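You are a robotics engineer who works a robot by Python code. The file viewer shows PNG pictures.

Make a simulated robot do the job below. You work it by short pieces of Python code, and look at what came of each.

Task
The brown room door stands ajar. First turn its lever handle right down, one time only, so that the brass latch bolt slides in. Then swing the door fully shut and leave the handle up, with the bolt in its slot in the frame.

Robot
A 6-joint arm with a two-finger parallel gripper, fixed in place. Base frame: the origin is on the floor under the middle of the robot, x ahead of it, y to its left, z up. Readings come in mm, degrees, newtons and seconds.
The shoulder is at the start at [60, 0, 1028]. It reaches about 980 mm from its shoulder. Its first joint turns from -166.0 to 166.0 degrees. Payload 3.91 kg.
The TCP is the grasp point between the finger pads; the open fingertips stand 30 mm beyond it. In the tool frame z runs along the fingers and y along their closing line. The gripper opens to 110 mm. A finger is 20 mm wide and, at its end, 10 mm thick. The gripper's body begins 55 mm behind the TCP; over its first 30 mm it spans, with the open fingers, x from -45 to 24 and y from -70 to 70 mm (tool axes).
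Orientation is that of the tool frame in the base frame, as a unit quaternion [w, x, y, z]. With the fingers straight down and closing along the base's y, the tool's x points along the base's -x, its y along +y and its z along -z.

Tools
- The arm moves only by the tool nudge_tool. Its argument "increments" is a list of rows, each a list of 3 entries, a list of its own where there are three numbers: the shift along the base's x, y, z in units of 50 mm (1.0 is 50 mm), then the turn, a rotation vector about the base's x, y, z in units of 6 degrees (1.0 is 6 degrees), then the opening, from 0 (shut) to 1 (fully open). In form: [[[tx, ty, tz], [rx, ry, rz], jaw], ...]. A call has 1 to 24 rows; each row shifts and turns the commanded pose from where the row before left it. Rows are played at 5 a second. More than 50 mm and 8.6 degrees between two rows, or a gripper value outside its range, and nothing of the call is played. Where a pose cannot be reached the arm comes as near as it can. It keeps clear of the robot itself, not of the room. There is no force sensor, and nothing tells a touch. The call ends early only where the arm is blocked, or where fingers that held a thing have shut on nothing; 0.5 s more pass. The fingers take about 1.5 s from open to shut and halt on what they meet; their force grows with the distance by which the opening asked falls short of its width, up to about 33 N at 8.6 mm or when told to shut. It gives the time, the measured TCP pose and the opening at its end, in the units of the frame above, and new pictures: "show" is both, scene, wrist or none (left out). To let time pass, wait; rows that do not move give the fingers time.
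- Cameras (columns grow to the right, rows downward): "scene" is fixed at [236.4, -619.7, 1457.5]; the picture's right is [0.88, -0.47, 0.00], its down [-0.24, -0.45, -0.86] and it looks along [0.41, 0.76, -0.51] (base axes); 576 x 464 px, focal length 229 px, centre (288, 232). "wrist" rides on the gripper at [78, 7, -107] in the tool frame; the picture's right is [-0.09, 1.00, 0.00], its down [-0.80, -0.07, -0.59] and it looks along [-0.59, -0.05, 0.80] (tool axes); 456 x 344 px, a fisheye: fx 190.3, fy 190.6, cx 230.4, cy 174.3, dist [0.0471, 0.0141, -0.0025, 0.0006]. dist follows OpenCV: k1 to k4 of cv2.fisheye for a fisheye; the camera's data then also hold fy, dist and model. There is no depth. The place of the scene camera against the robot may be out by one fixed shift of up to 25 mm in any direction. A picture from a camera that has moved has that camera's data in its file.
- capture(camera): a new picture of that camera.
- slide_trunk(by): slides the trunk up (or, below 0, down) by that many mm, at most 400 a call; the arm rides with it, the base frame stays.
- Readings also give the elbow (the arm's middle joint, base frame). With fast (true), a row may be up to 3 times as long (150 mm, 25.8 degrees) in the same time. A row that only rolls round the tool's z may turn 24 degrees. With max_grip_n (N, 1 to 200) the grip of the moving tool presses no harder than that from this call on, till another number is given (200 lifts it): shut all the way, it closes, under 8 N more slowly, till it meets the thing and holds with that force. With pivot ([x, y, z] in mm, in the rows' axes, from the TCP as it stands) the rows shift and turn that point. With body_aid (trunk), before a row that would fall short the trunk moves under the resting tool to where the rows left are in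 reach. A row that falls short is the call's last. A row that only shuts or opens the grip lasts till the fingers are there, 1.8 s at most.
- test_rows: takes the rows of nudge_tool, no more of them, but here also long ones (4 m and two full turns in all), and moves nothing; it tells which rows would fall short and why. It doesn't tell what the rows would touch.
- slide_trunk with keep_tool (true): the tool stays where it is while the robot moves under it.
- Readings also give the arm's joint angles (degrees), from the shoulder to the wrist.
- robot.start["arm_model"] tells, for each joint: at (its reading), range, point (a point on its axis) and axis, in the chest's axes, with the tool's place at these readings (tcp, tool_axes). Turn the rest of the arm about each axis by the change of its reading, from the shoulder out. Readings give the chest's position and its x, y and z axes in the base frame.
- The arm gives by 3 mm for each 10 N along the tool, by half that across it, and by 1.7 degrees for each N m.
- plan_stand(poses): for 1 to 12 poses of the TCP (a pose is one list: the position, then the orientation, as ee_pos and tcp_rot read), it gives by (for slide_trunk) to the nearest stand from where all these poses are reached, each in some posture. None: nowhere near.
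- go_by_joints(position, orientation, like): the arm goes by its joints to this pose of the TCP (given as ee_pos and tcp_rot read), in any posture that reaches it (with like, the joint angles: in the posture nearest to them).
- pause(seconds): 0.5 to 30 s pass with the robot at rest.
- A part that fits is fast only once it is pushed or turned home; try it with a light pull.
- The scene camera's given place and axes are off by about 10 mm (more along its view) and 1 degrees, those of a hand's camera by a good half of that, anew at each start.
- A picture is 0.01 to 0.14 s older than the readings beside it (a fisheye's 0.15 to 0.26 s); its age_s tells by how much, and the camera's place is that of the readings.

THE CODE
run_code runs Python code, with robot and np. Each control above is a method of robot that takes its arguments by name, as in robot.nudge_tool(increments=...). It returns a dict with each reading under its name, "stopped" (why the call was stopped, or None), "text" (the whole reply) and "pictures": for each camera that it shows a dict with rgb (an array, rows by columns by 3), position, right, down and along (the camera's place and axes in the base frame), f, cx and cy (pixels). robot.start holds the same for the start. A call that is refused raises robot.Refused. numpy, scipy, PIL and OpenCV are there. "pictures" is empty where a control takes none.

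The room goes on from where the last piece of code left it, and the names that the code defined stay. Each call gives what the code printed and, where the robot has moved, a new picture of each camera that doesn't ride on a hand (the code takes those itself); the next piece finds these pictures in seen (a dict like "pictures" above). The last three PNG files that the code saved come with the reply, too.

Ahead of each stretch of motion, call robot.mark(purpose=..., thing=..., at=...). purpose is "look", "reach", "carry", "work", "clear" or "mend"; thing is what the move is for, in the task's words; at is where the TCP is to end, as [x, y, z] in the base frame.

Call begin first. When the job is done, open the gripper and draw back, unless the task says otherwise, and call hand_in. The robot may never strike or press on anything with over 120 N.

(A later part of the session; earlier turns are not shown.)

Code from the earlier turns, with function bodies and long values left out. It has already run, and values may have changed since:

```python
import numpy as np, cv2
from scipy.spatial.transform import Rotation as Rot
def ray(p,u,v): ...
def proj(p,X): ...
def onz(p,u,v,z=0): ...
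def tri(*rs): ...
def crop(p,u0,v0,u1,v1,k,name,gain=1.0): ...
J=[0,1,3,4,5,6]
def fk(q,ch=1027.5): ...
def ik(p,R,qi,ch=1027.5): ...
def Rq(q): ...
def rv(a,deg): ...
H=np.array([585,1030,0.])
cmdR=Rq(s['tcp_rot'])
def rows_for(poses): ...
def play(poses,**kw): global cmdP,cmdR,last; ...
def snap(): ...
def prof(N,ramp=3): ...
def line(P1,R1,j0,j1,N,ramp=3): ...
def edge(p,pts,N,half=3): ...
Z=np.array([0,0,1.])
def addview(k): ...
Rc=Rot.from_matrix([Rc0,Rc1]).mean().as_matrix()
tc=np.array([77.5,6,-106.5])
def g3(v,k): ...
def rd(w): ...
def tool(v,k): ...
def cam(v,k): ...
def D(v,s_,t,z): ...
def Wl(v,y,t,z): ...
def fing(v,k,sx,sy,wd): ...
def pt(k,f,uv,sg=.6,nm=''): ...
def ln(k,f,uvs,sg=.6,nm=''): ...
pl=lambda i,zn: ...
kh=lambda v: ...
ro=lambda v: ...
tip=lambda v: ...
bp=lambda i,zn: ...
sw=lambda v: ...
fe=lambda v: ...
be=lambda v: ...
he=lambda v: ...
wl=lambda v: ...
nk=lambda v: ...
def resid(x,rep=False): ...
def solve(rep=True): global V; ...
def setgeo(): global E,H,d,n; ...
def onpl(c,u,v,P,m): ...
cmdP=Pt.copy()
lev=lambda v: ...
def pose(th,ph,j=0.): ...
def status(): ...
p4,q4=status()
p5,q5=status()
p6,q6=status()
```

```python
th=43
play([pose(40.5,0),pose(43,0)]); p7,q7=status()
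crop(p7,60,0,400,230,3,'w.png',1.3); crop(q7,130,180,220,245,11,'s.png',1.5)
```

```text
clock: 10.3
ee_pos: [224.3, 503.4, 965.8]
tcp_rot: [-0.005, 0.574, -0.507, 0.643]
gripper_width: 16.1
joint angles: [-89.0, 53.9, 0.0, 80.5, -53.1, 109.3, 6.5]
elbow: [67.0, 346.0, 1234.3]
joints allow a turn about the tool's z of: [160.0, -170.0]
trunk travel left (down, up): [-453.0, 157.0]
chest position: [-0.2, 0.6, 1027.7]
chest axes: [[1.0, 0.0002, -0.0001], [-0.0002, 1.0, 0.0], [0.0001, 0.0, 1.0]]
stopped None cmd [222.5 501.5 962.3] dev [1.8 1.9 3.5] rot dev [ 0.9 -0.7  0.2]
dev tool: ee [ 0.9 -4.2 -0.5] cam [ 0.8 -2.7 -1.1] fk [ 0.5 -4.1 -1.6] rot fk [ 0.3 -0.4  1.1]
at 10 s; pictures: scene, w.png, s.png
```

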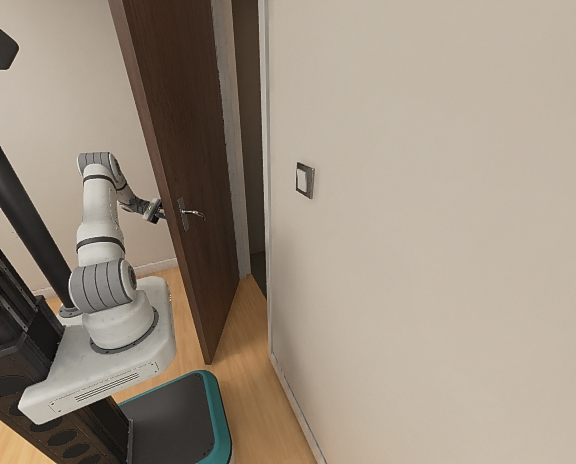

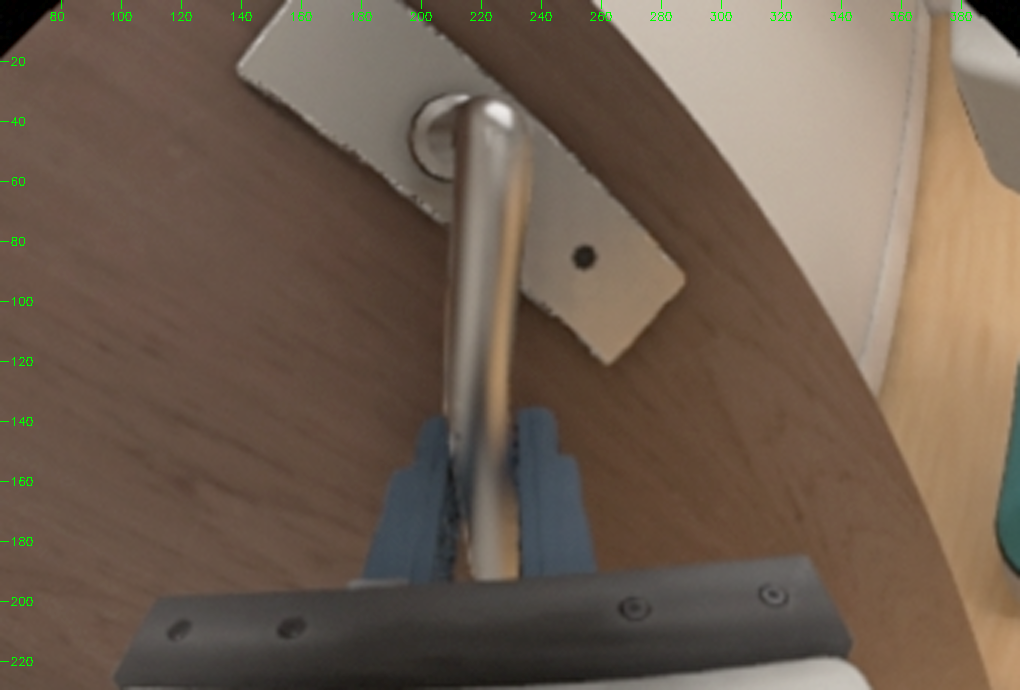

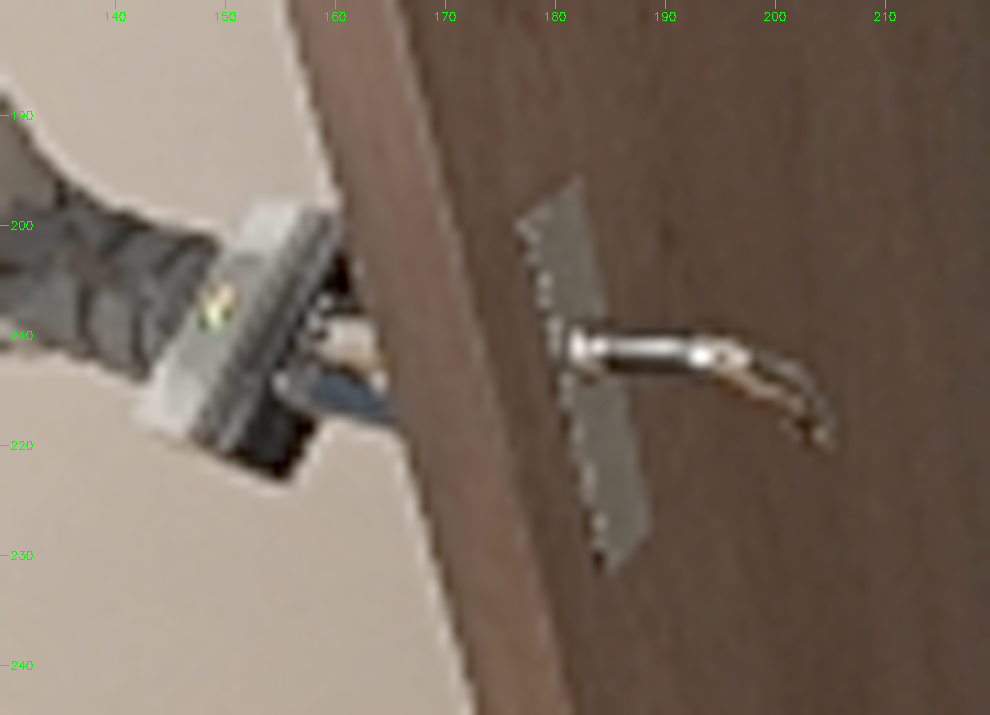

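```python
robot.mark(purpose='work',thing='brown room door',at=pose(43,30.1)[0].round().tolist())
poses=[pose(43,27*t) for t in prof(19,4)]
play(poses); p8,q8=status()
crop(p8,0,0,456,344,3,'w.png',1.3); crop(q8,190,140,320,250,8,'s.png',1.5)
```

```text
clock: 14.5
ee_pos: [507.4, 392.2, 965.3]
tcp_rot: [-0.156, 0.675, -0.357, 0.626]
gripper_width: 16.1
joint angles: [-60.3, 41.3, 0.0, 109.1, -99.0, 73.9, 12.2]
elbow: [206.6, 254.0, 1301.8]
joints allow a turn about the tool's z of: [160.0, -180.0]
trunk travel left (down, up): [-453.0, 157.0]
chest position: [-0.4, 0.8, 1027.5]
chest axes: [[1.0, 0.0001, 0.0001], [-0.0001, 1.0, -0.0003], [-0.0001, 0.0003, 1.0]]
stopped None cmd [507.5 389.1 962.3] dev [-0.1  3.1  3. ] rot dev [ 1.  -0.5  0.4]
dev tool: ee [ 0.2 -4.1 -1.3] cam [-1.1 -3.3 -0.9] fk [ 0.2 -5.2 -1.1] rot fk [ 0.5 -0.2  1. ]
at 14 s; pictures: scene, w.png, s.png
```

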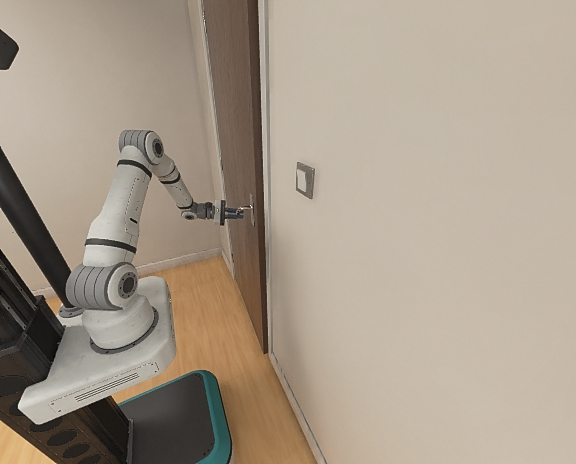

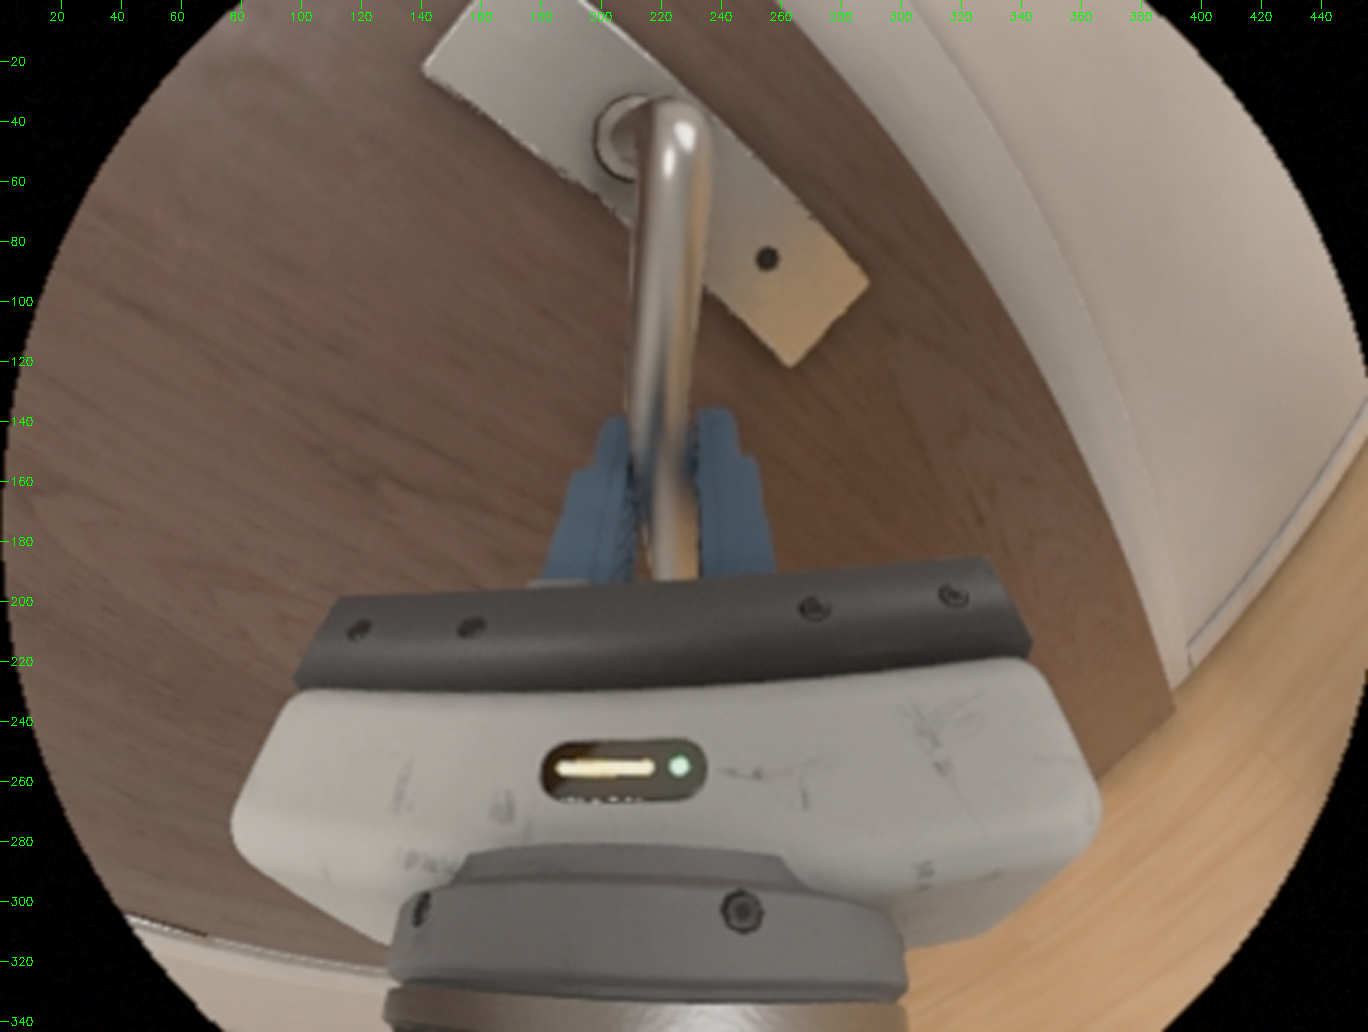

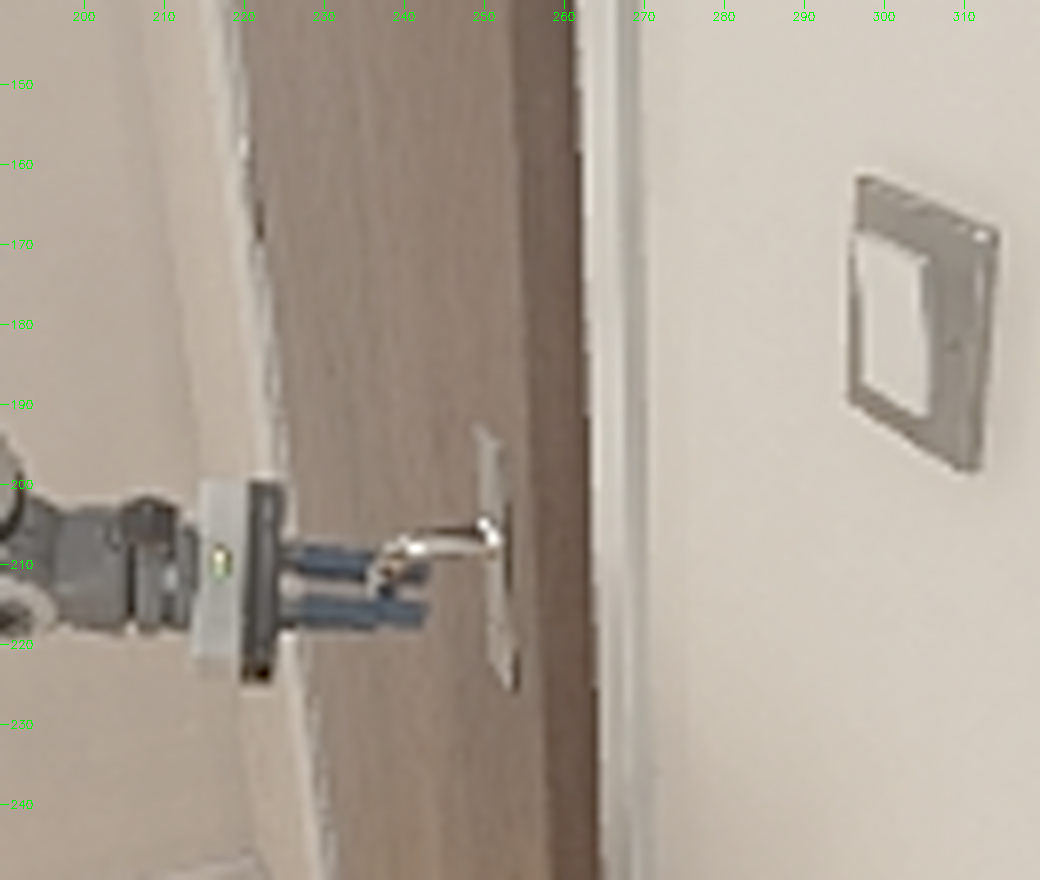

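```python
poses=[pose(43,a) for a in (27.5,28.3,29.0,29.55,29.95,30.25)]
play(poses); p9,q9=status()
crop(p9,0,0,456,344,3,'w.png',1.3); crop(q9,190,140,320,250,8,'s.png',1.5)
```

```text
clock: 16.0
ee_pos: [542.1, 389.7, 966.3]
tcp_rot: [-0.172, 0.686, -0.339, 0.62]
gripper_width: 16.1
joint angles: [-56.3, 41.7, 0.0, 108.1, -105.1, 70.1, 12.3]
elbow: [223.8, 245.5, 1297.3]
joints allow a turn about the tool's z of: [160.0, -180.0]
trunk travel left (down, up): [-453.0, 157.0]
chest position: [-0.8, 0.9, 1027.5]
chest axes: [[1.0, 0.0001, 0.0005], [-0.0001, 1.0, -0.0004], [-0.0005, 0.0004, 1.0]]
stopped None cmd [544.4 385.  962.3] dev [-2.3  4.7  4. ] rot dev [ 1.  -0.2  0.2]
dev tool: ee [-0.1 -5.4 -3.8] cam [-0.5 -3.  -3.7] fk [-0.6 -4.8 -2.6] rot fk [ 0.3 -0.3  1. ]
at 16 s; pictures: scene, w.png, s.png
```

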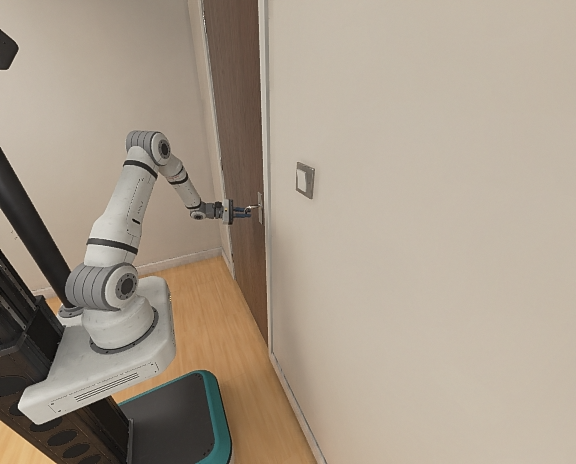

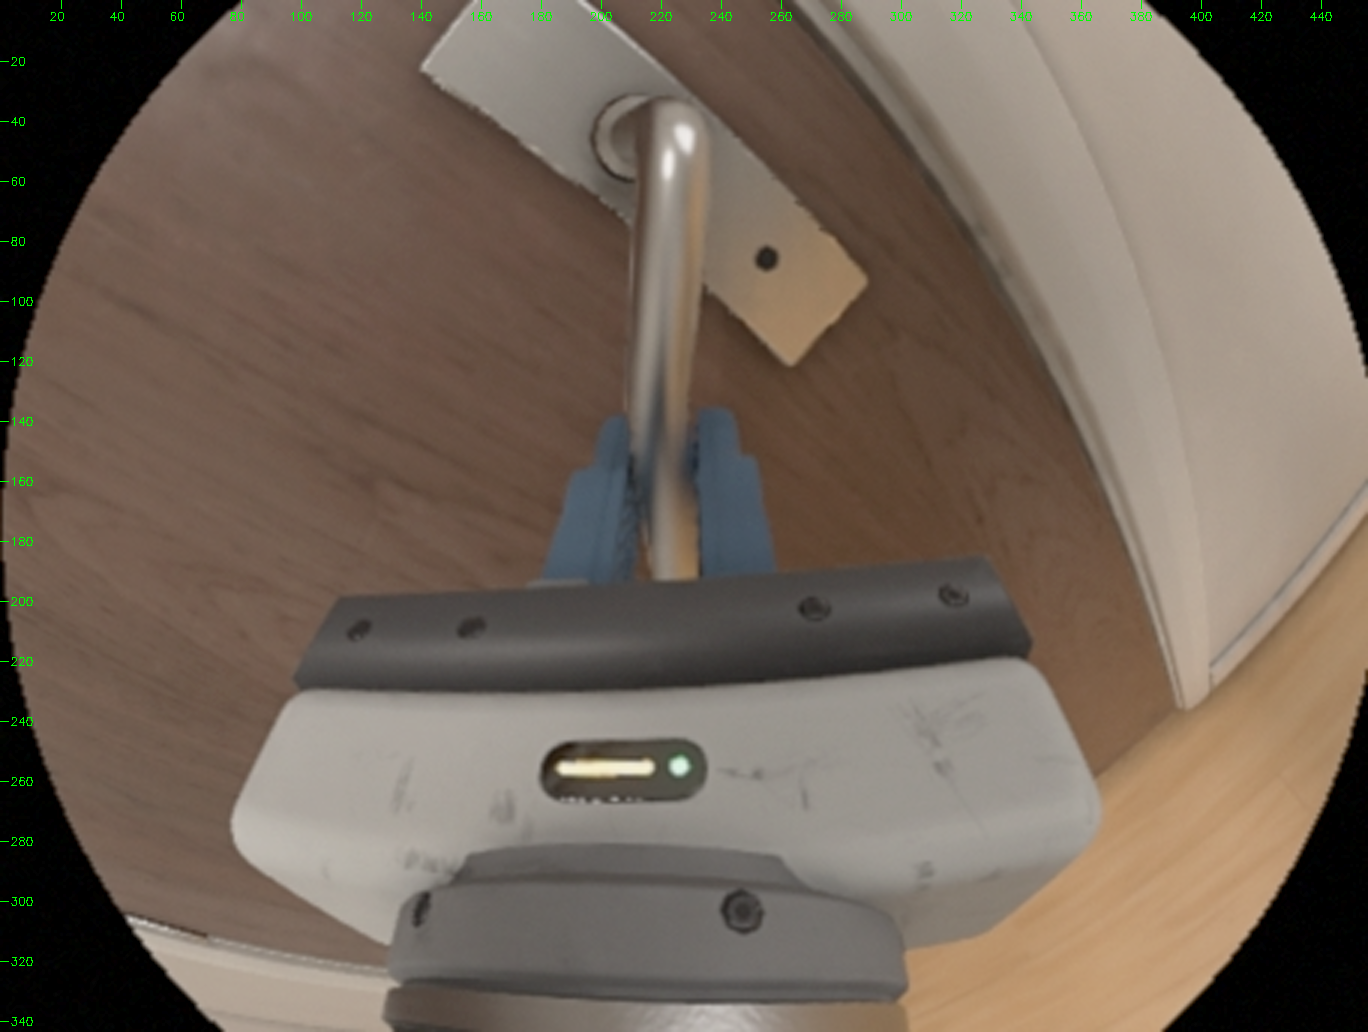

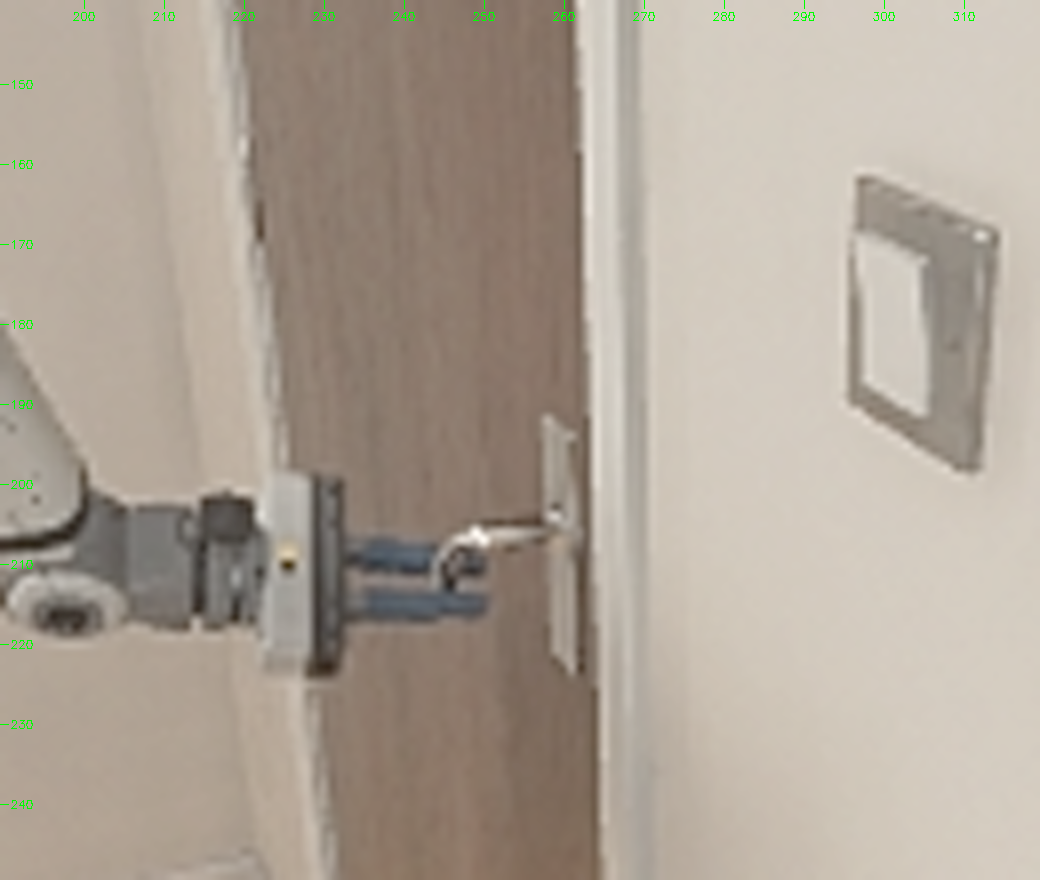

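```python
play([pose(43,30.45),pose(43,30.6)]); p10,q10=status()
crop(p9,200,0,400,150,5,'w0.png',1.3);crop(p10,200,0,400,150,5,'w.png',1.3)
```

```text
clock: 16.5
ee_pos: [542.1, 389.7, 966.3]
tcp_rot: [-0.172, 0.684, -0.339, 0.622]
gripper_width: 16.1
joint angles: [-56.2, 41.8, 0.0, 108.1, -105.4, 70.3, 12.5]
elbow: [224.8, 245.1, 1301.0]
joints allow a turn about the tool's z of: [160.0, -180.0]
trunk travel left (down, up): [-453.0, 157.0]
chest position: [-1.8, 1.0, 1027.4]
chest axes: [[1.0, 0.0001, 0.0013], [-0.0001, 1.0, -0.0004], [-0.0013, 0.0004, 1.0]]
stopped None cmd [548.4 384.7 962.3] dev [-6.3  5.   4. ] rot dev [ 1.  -0.5 -0.2]
dev tool: ee [-0.4 -4.6 -7.7] cam [-0.4 -1.9 -6.7] fk [-0.6 -3.9 -5.5] rot fk [0.2 0.2 1.1]
at 17 s; pictures: scene, w0.png, w.png
```

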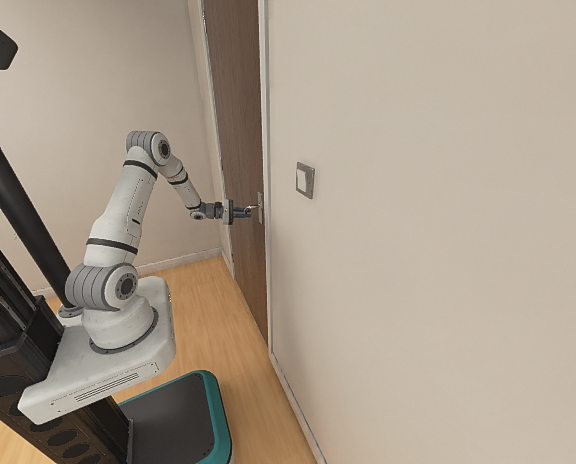

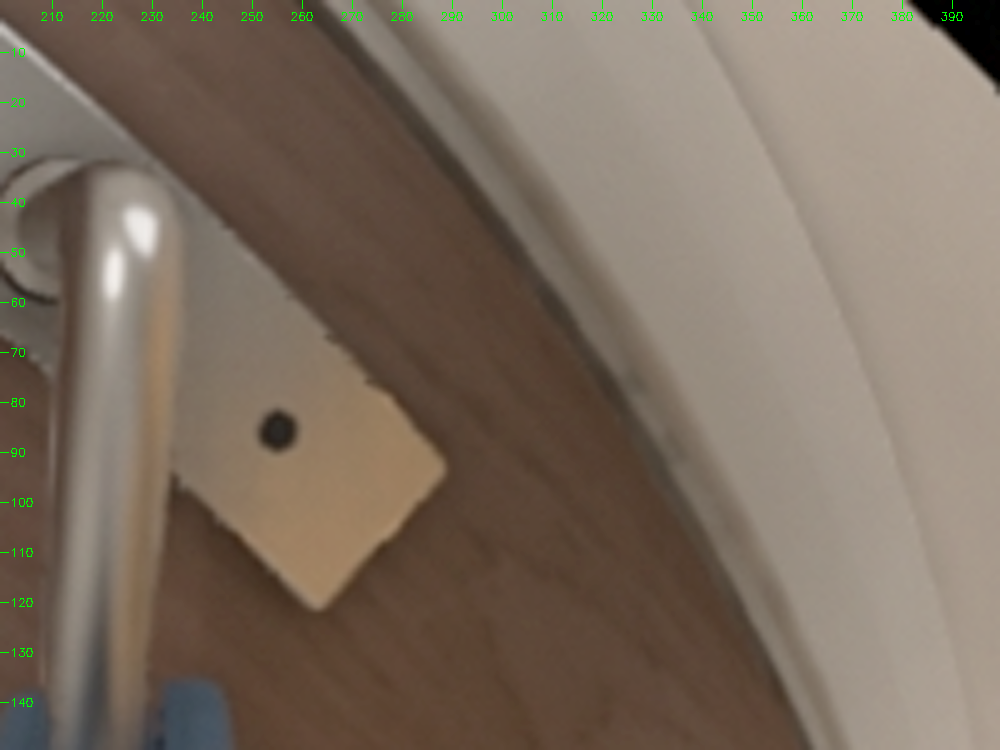

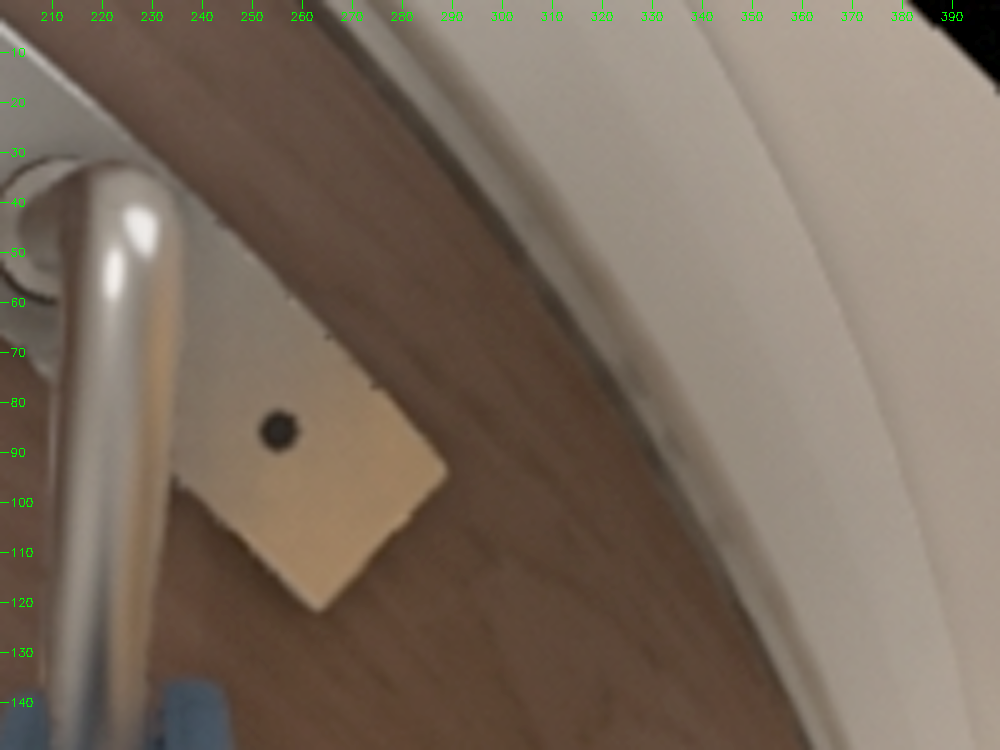

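```python
robot.mark(purpose='work',thing='lever handle',at=pose(0,30.4)[0].round().tolist())
play([pose(43*(1-t),30.6-.2*min(1,2*t)) for t in prof(10,3)]); p11,q11=status()
crop(p11,0,0,456,344,3,'w.png',1.3); crop(q11,190,140,320,250,8,'s.png',1.5)
```

```text
clock: 18.8
ee_pos: [542.6, 408.3, 1021.7]
tcp_rot: [-0.402, 0.587, -0.534, 0.458]
gripper_width: 16.0
joint angles: [-55.2, 32.5, 0.0, 110.1, -108.6, 58.0, 47.0]
elbow: [202.5, 202.7, 1347.4]
joints allow a turn about the tool's z of: [120.0, -220.0]
trunk travel left (down, up): [-453.0, 157.0]
chest position: [-1.6, 0.9, 1027.4]
chest axes: [[1.0, 0.0001, 0.0011], [-0.0001, 1.0, -0.0003], [-0.0011, 0.0003, 1.0]]
stopped None cmd [ 546.   406.  1020.6] dev [-3.4  2.3  1.1] rot dev [-0.9  0.   0.4]
dev tool: ee [-2.2 -0.4 -3.6] cam [-2.7  2.1 -3.1] fk [-2.5 -0.2 -1.7] rot fk [ 0.1 -0.1 -1. ]
at 19 s; pictures: scene, w.png, s.png
```

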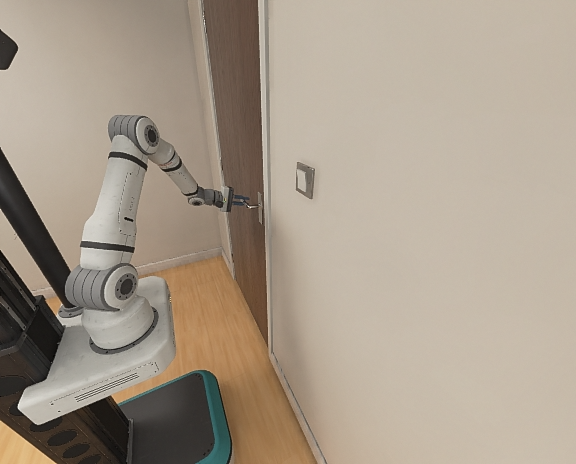

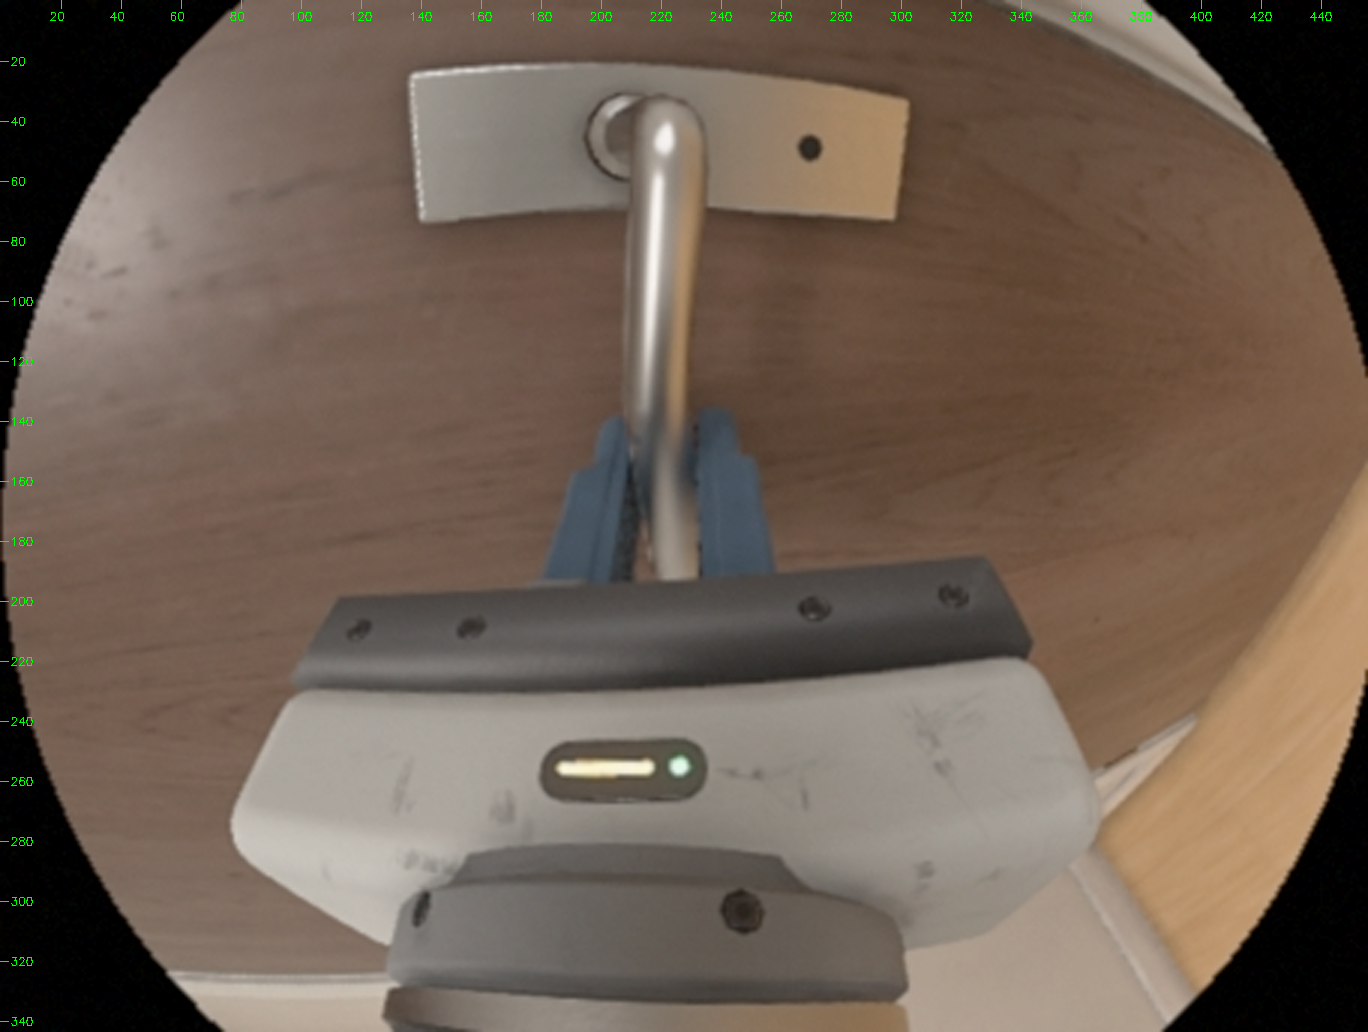

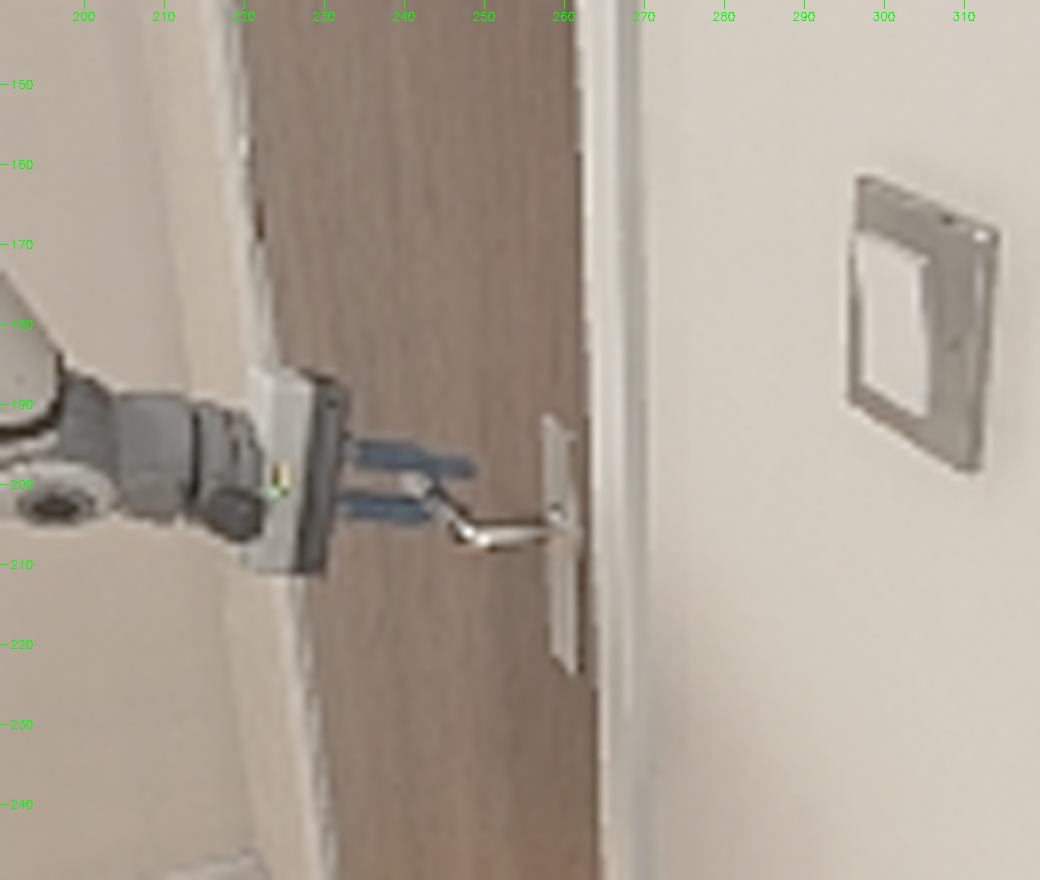

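```python
off=np.array([0,2.,0])
def poseo(th,ph,j=0.):
    p,r,j=pose(th,ph,j); return (p+off,r,j)
robot.mark(purpose='work',thing='brown room door',at=poseo(0,29.35)[0].round().tolist())
play([poseo(0,a) for a in (30.05,29.65,29.35)]); p12,q12=status()
crop(p11,256,0,456,110,5,'w0.png',1.3);crop(p12,256,0,456,110,5,'w.png',1.3)
```

```text
clock: 19.5
ee_pos: [541.4, 408.6, 1021.1]
tcp_rot: [-0.397, 0.583, -0.539, 0.46]
gripper_width: 16.0
joint angles: [-55.9, 32.4, 0.0, 110.0, -106.9, 58.8, 46.3]
elbow: [200.1, 204.5, 1346.3]
joints allow a turn about the tool's z of: [120.0, -220.0]
trunk travel left (down, up): [-453.0, 157.0]
chest position: [1.3, -0.1, 1027.3]
chest axes: [[1.0, 0.0001, -0.0016], [-0.0001, 1.0, 0.0001], [0.0016, -0.0001, 1.0]]
stopped None cmd [ 534.4  409.1 1020.6] dev [ 7.  -0.5  0.5] rot dev [-0.9  0.2  0.5]
dev tool: ee [ 0.4 -2.2  6.6] cam [ 1.1 -0.5  6.6] fk [ 0.  -2.4  4.5] rot fk [-0.  -0.2 -1.1]
at 20 s; pictures: scene, w0.png, w.png
```

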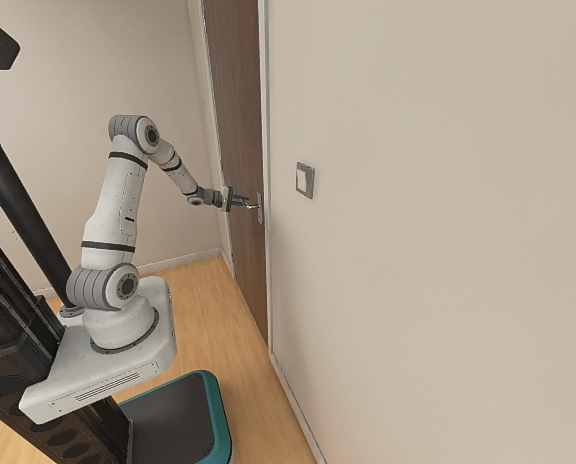

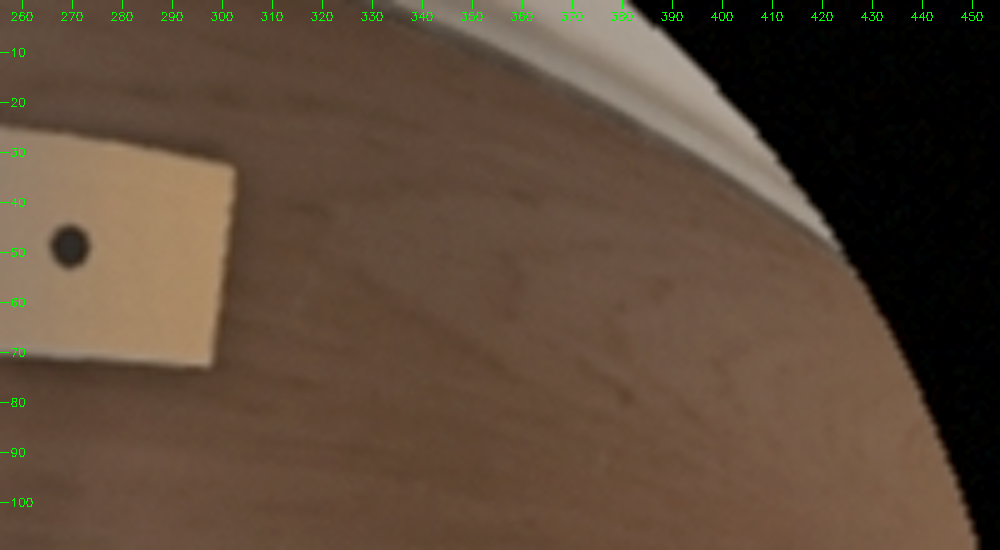

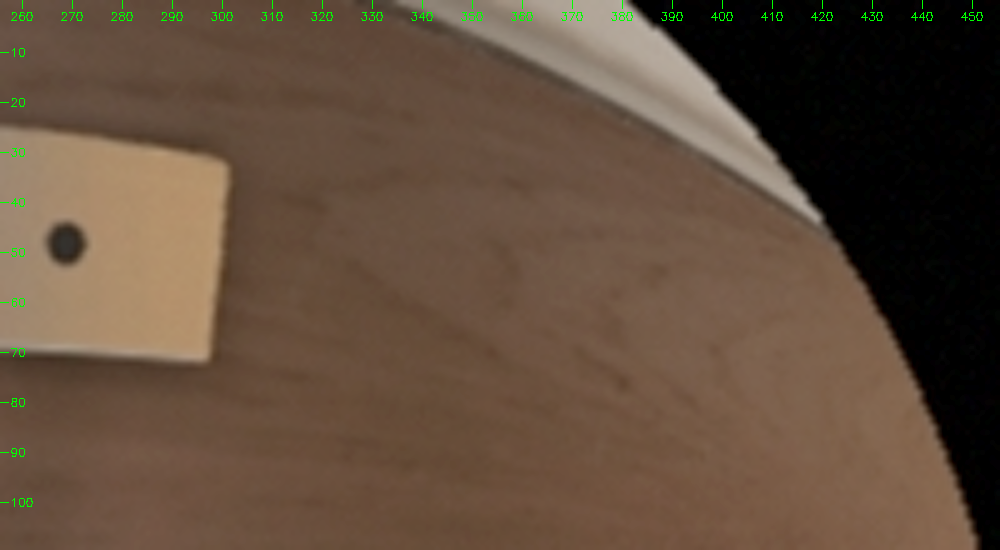

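```python
p,r,_=poseo(0,30.1)
Pend=p-120*r[:,2]
poses=[poseo(0,29.75),(p,r,0.),(p,r,.45)]+[(p-120*t*r[:,2],r,.45+.55*max(0,(t-.25)/.75)) for t in prof(7,2)]
print(robot.test_rows(increments=rows_for(poses))['text'])
robot.mark(purpose='clear',thing='lever handle',at=Pend.round().tolist())
play(poses); p13,q13=status()
c=dict(p13); P=np.array(last['ee_pos']);R=Rq(last['tcp_rot']); M=R@rd(g3(V,'wr'))@Rc; c['position']=P+R@(tc+g3(V,'wt')); c['right'],c['down'],c['along']=M.T
S=rv(Z,30.07)
print('expected with handle up: rose',proj(c,H+S@(ro(V)-H)+off),'tip',proj(c,H+S@(tip(V)-H)+off))
crop(p13,0,0,456,344,3,'w.png',1.3); crop(p13,160,0,300,160,7,'w2.png',1.5); crop(q13,190,140,320,250,8,'s.png',1.5)
```

```text
every row is in reach
clock: 22.4
ee_pos: [427.6, 412.3, 1053.6]
tcp_rot: [-0.404, 0.581, -0.54, 0.456]
gripper_width: 110.0
joint angles: [-67.9, 23.8, 0.0, 119.0, -97.4, 65.6, 46.2]
elbow: [133.4, 178.7, 1378.4]
joints allow a turn about the tool's z of: [120.0, -210.0]
trunk travel left (down, up): [-453.0, 157.0]
chest position: [0.9, -0.3, 1028.1]
chest axes: [[1.0, 0.0001, -0.0001], [-0.0001, 1.0, 0.0001], [0.0001, -0.0001, 1.0]]
stopped None cmd [ 426.8  411.3 1051.5] dev [0.8 1.  2.1] rot dev [-0.1  0.   0.1]
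dev tool: ee [-0.8 -2.3  0.2] cam [ 0.2 -0.7 -0.1] fk [-1.2 -2.8 -0.2] rot fk [-0.  -0.2 -0. ]
expected with handle up: rose [218.3  46.4] tip [228.4 133.8]
at 22 s; pictures: scene, w.png, w2.png, s.png
```

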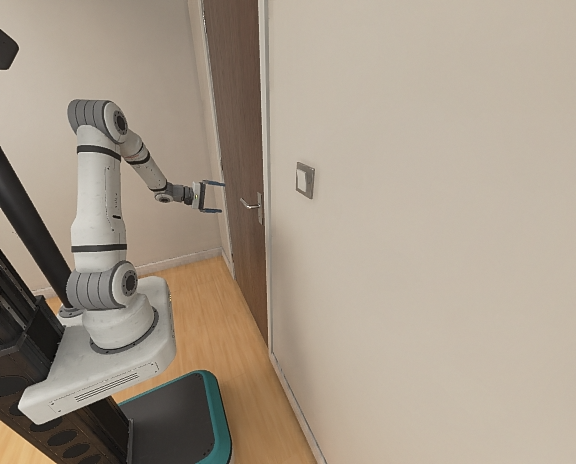

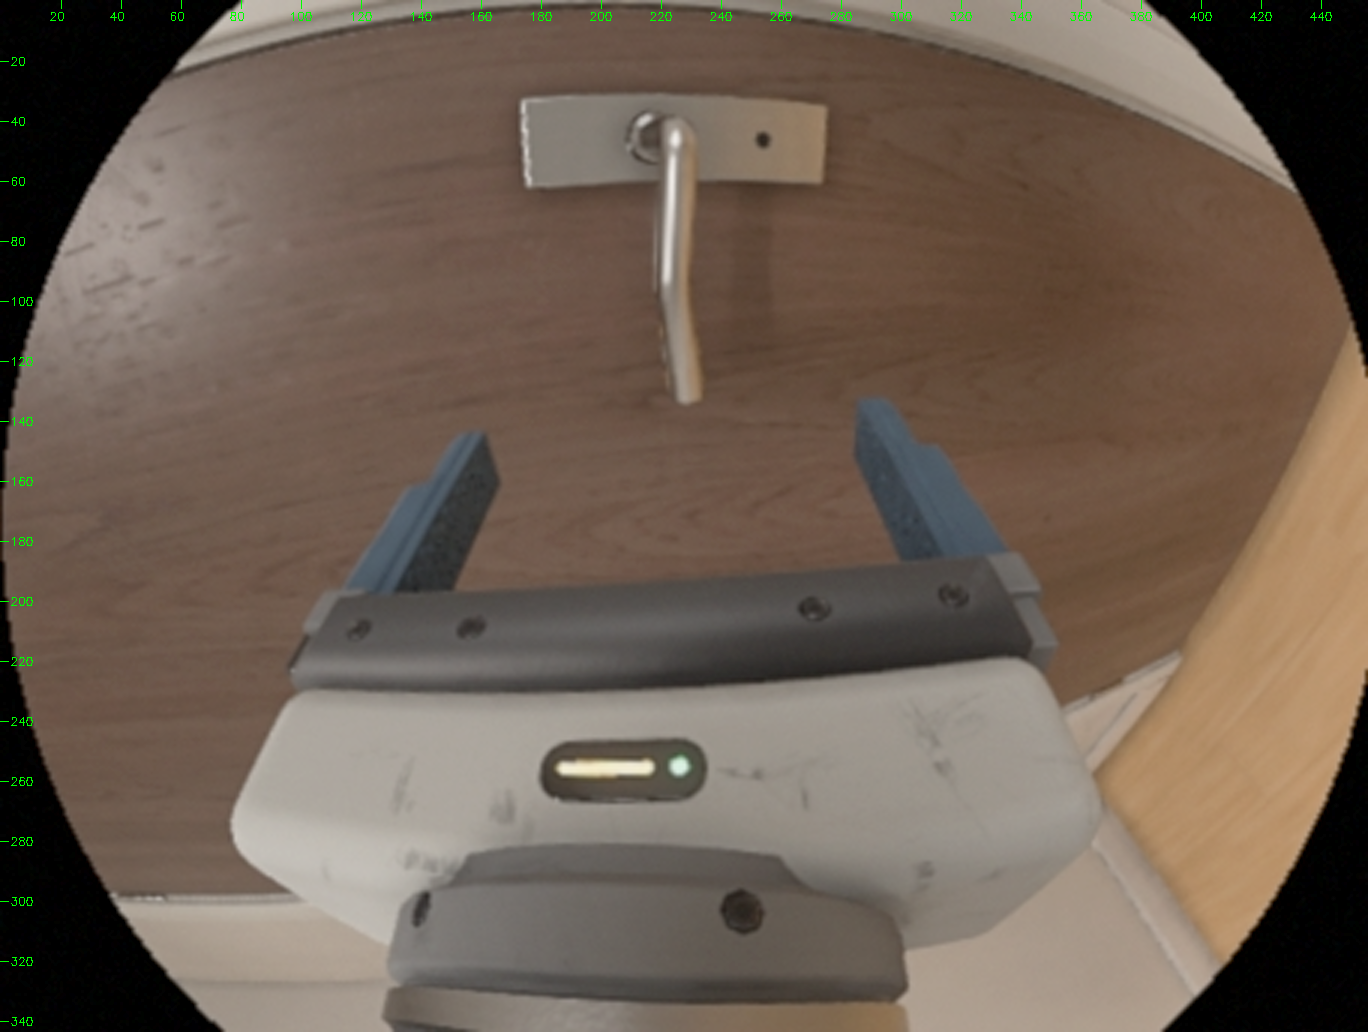

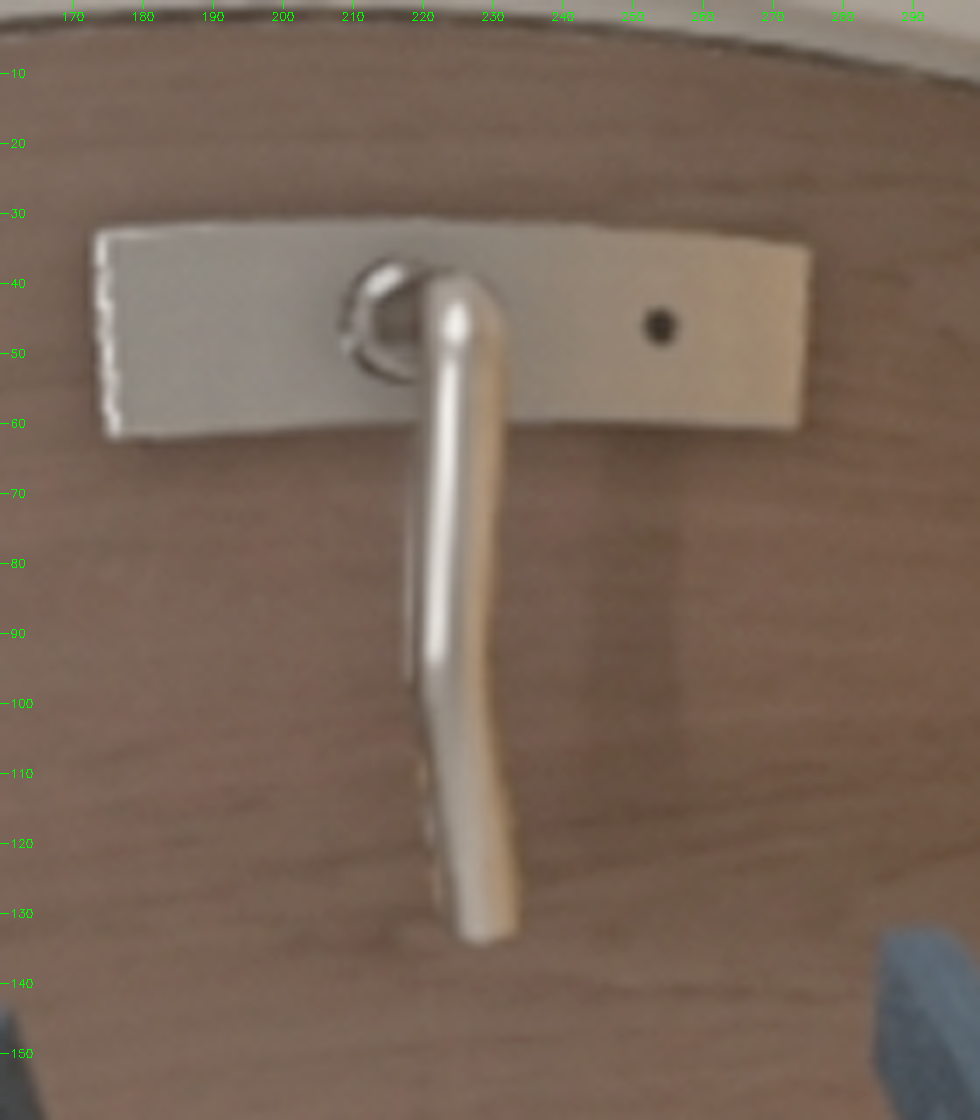

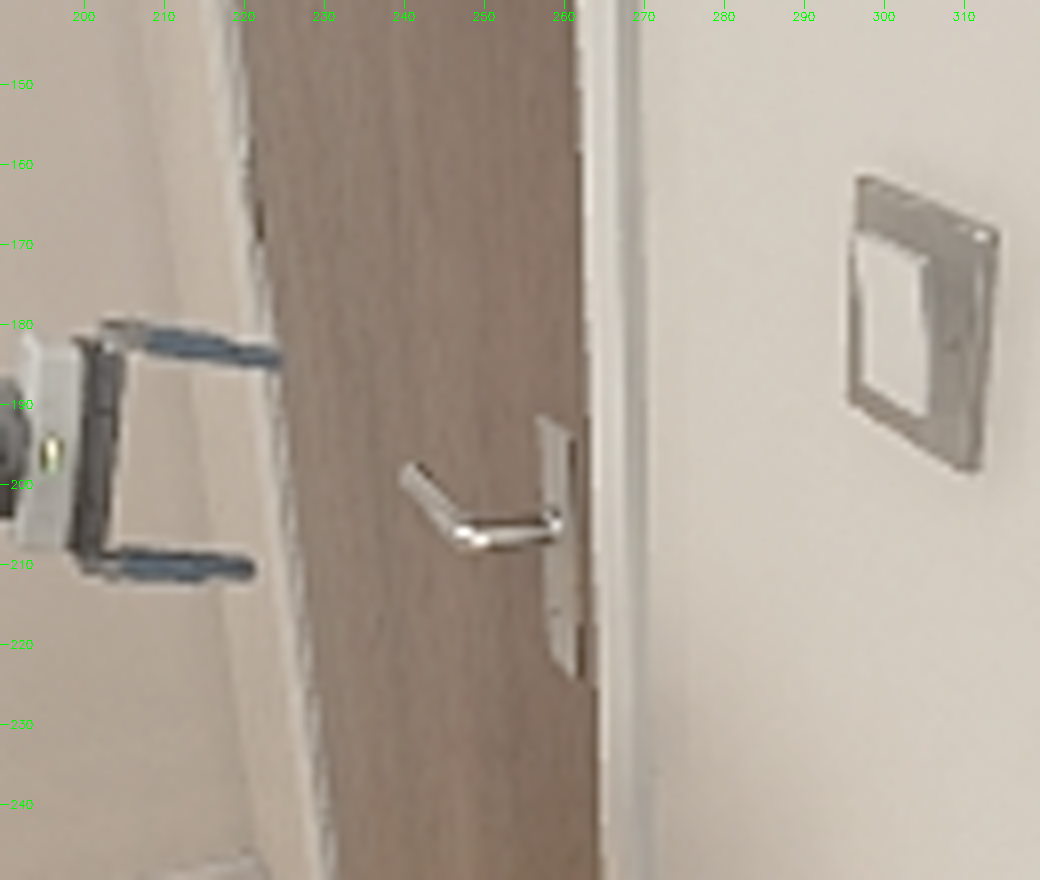

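Request:
hand_in()

```text
Handed in.
```

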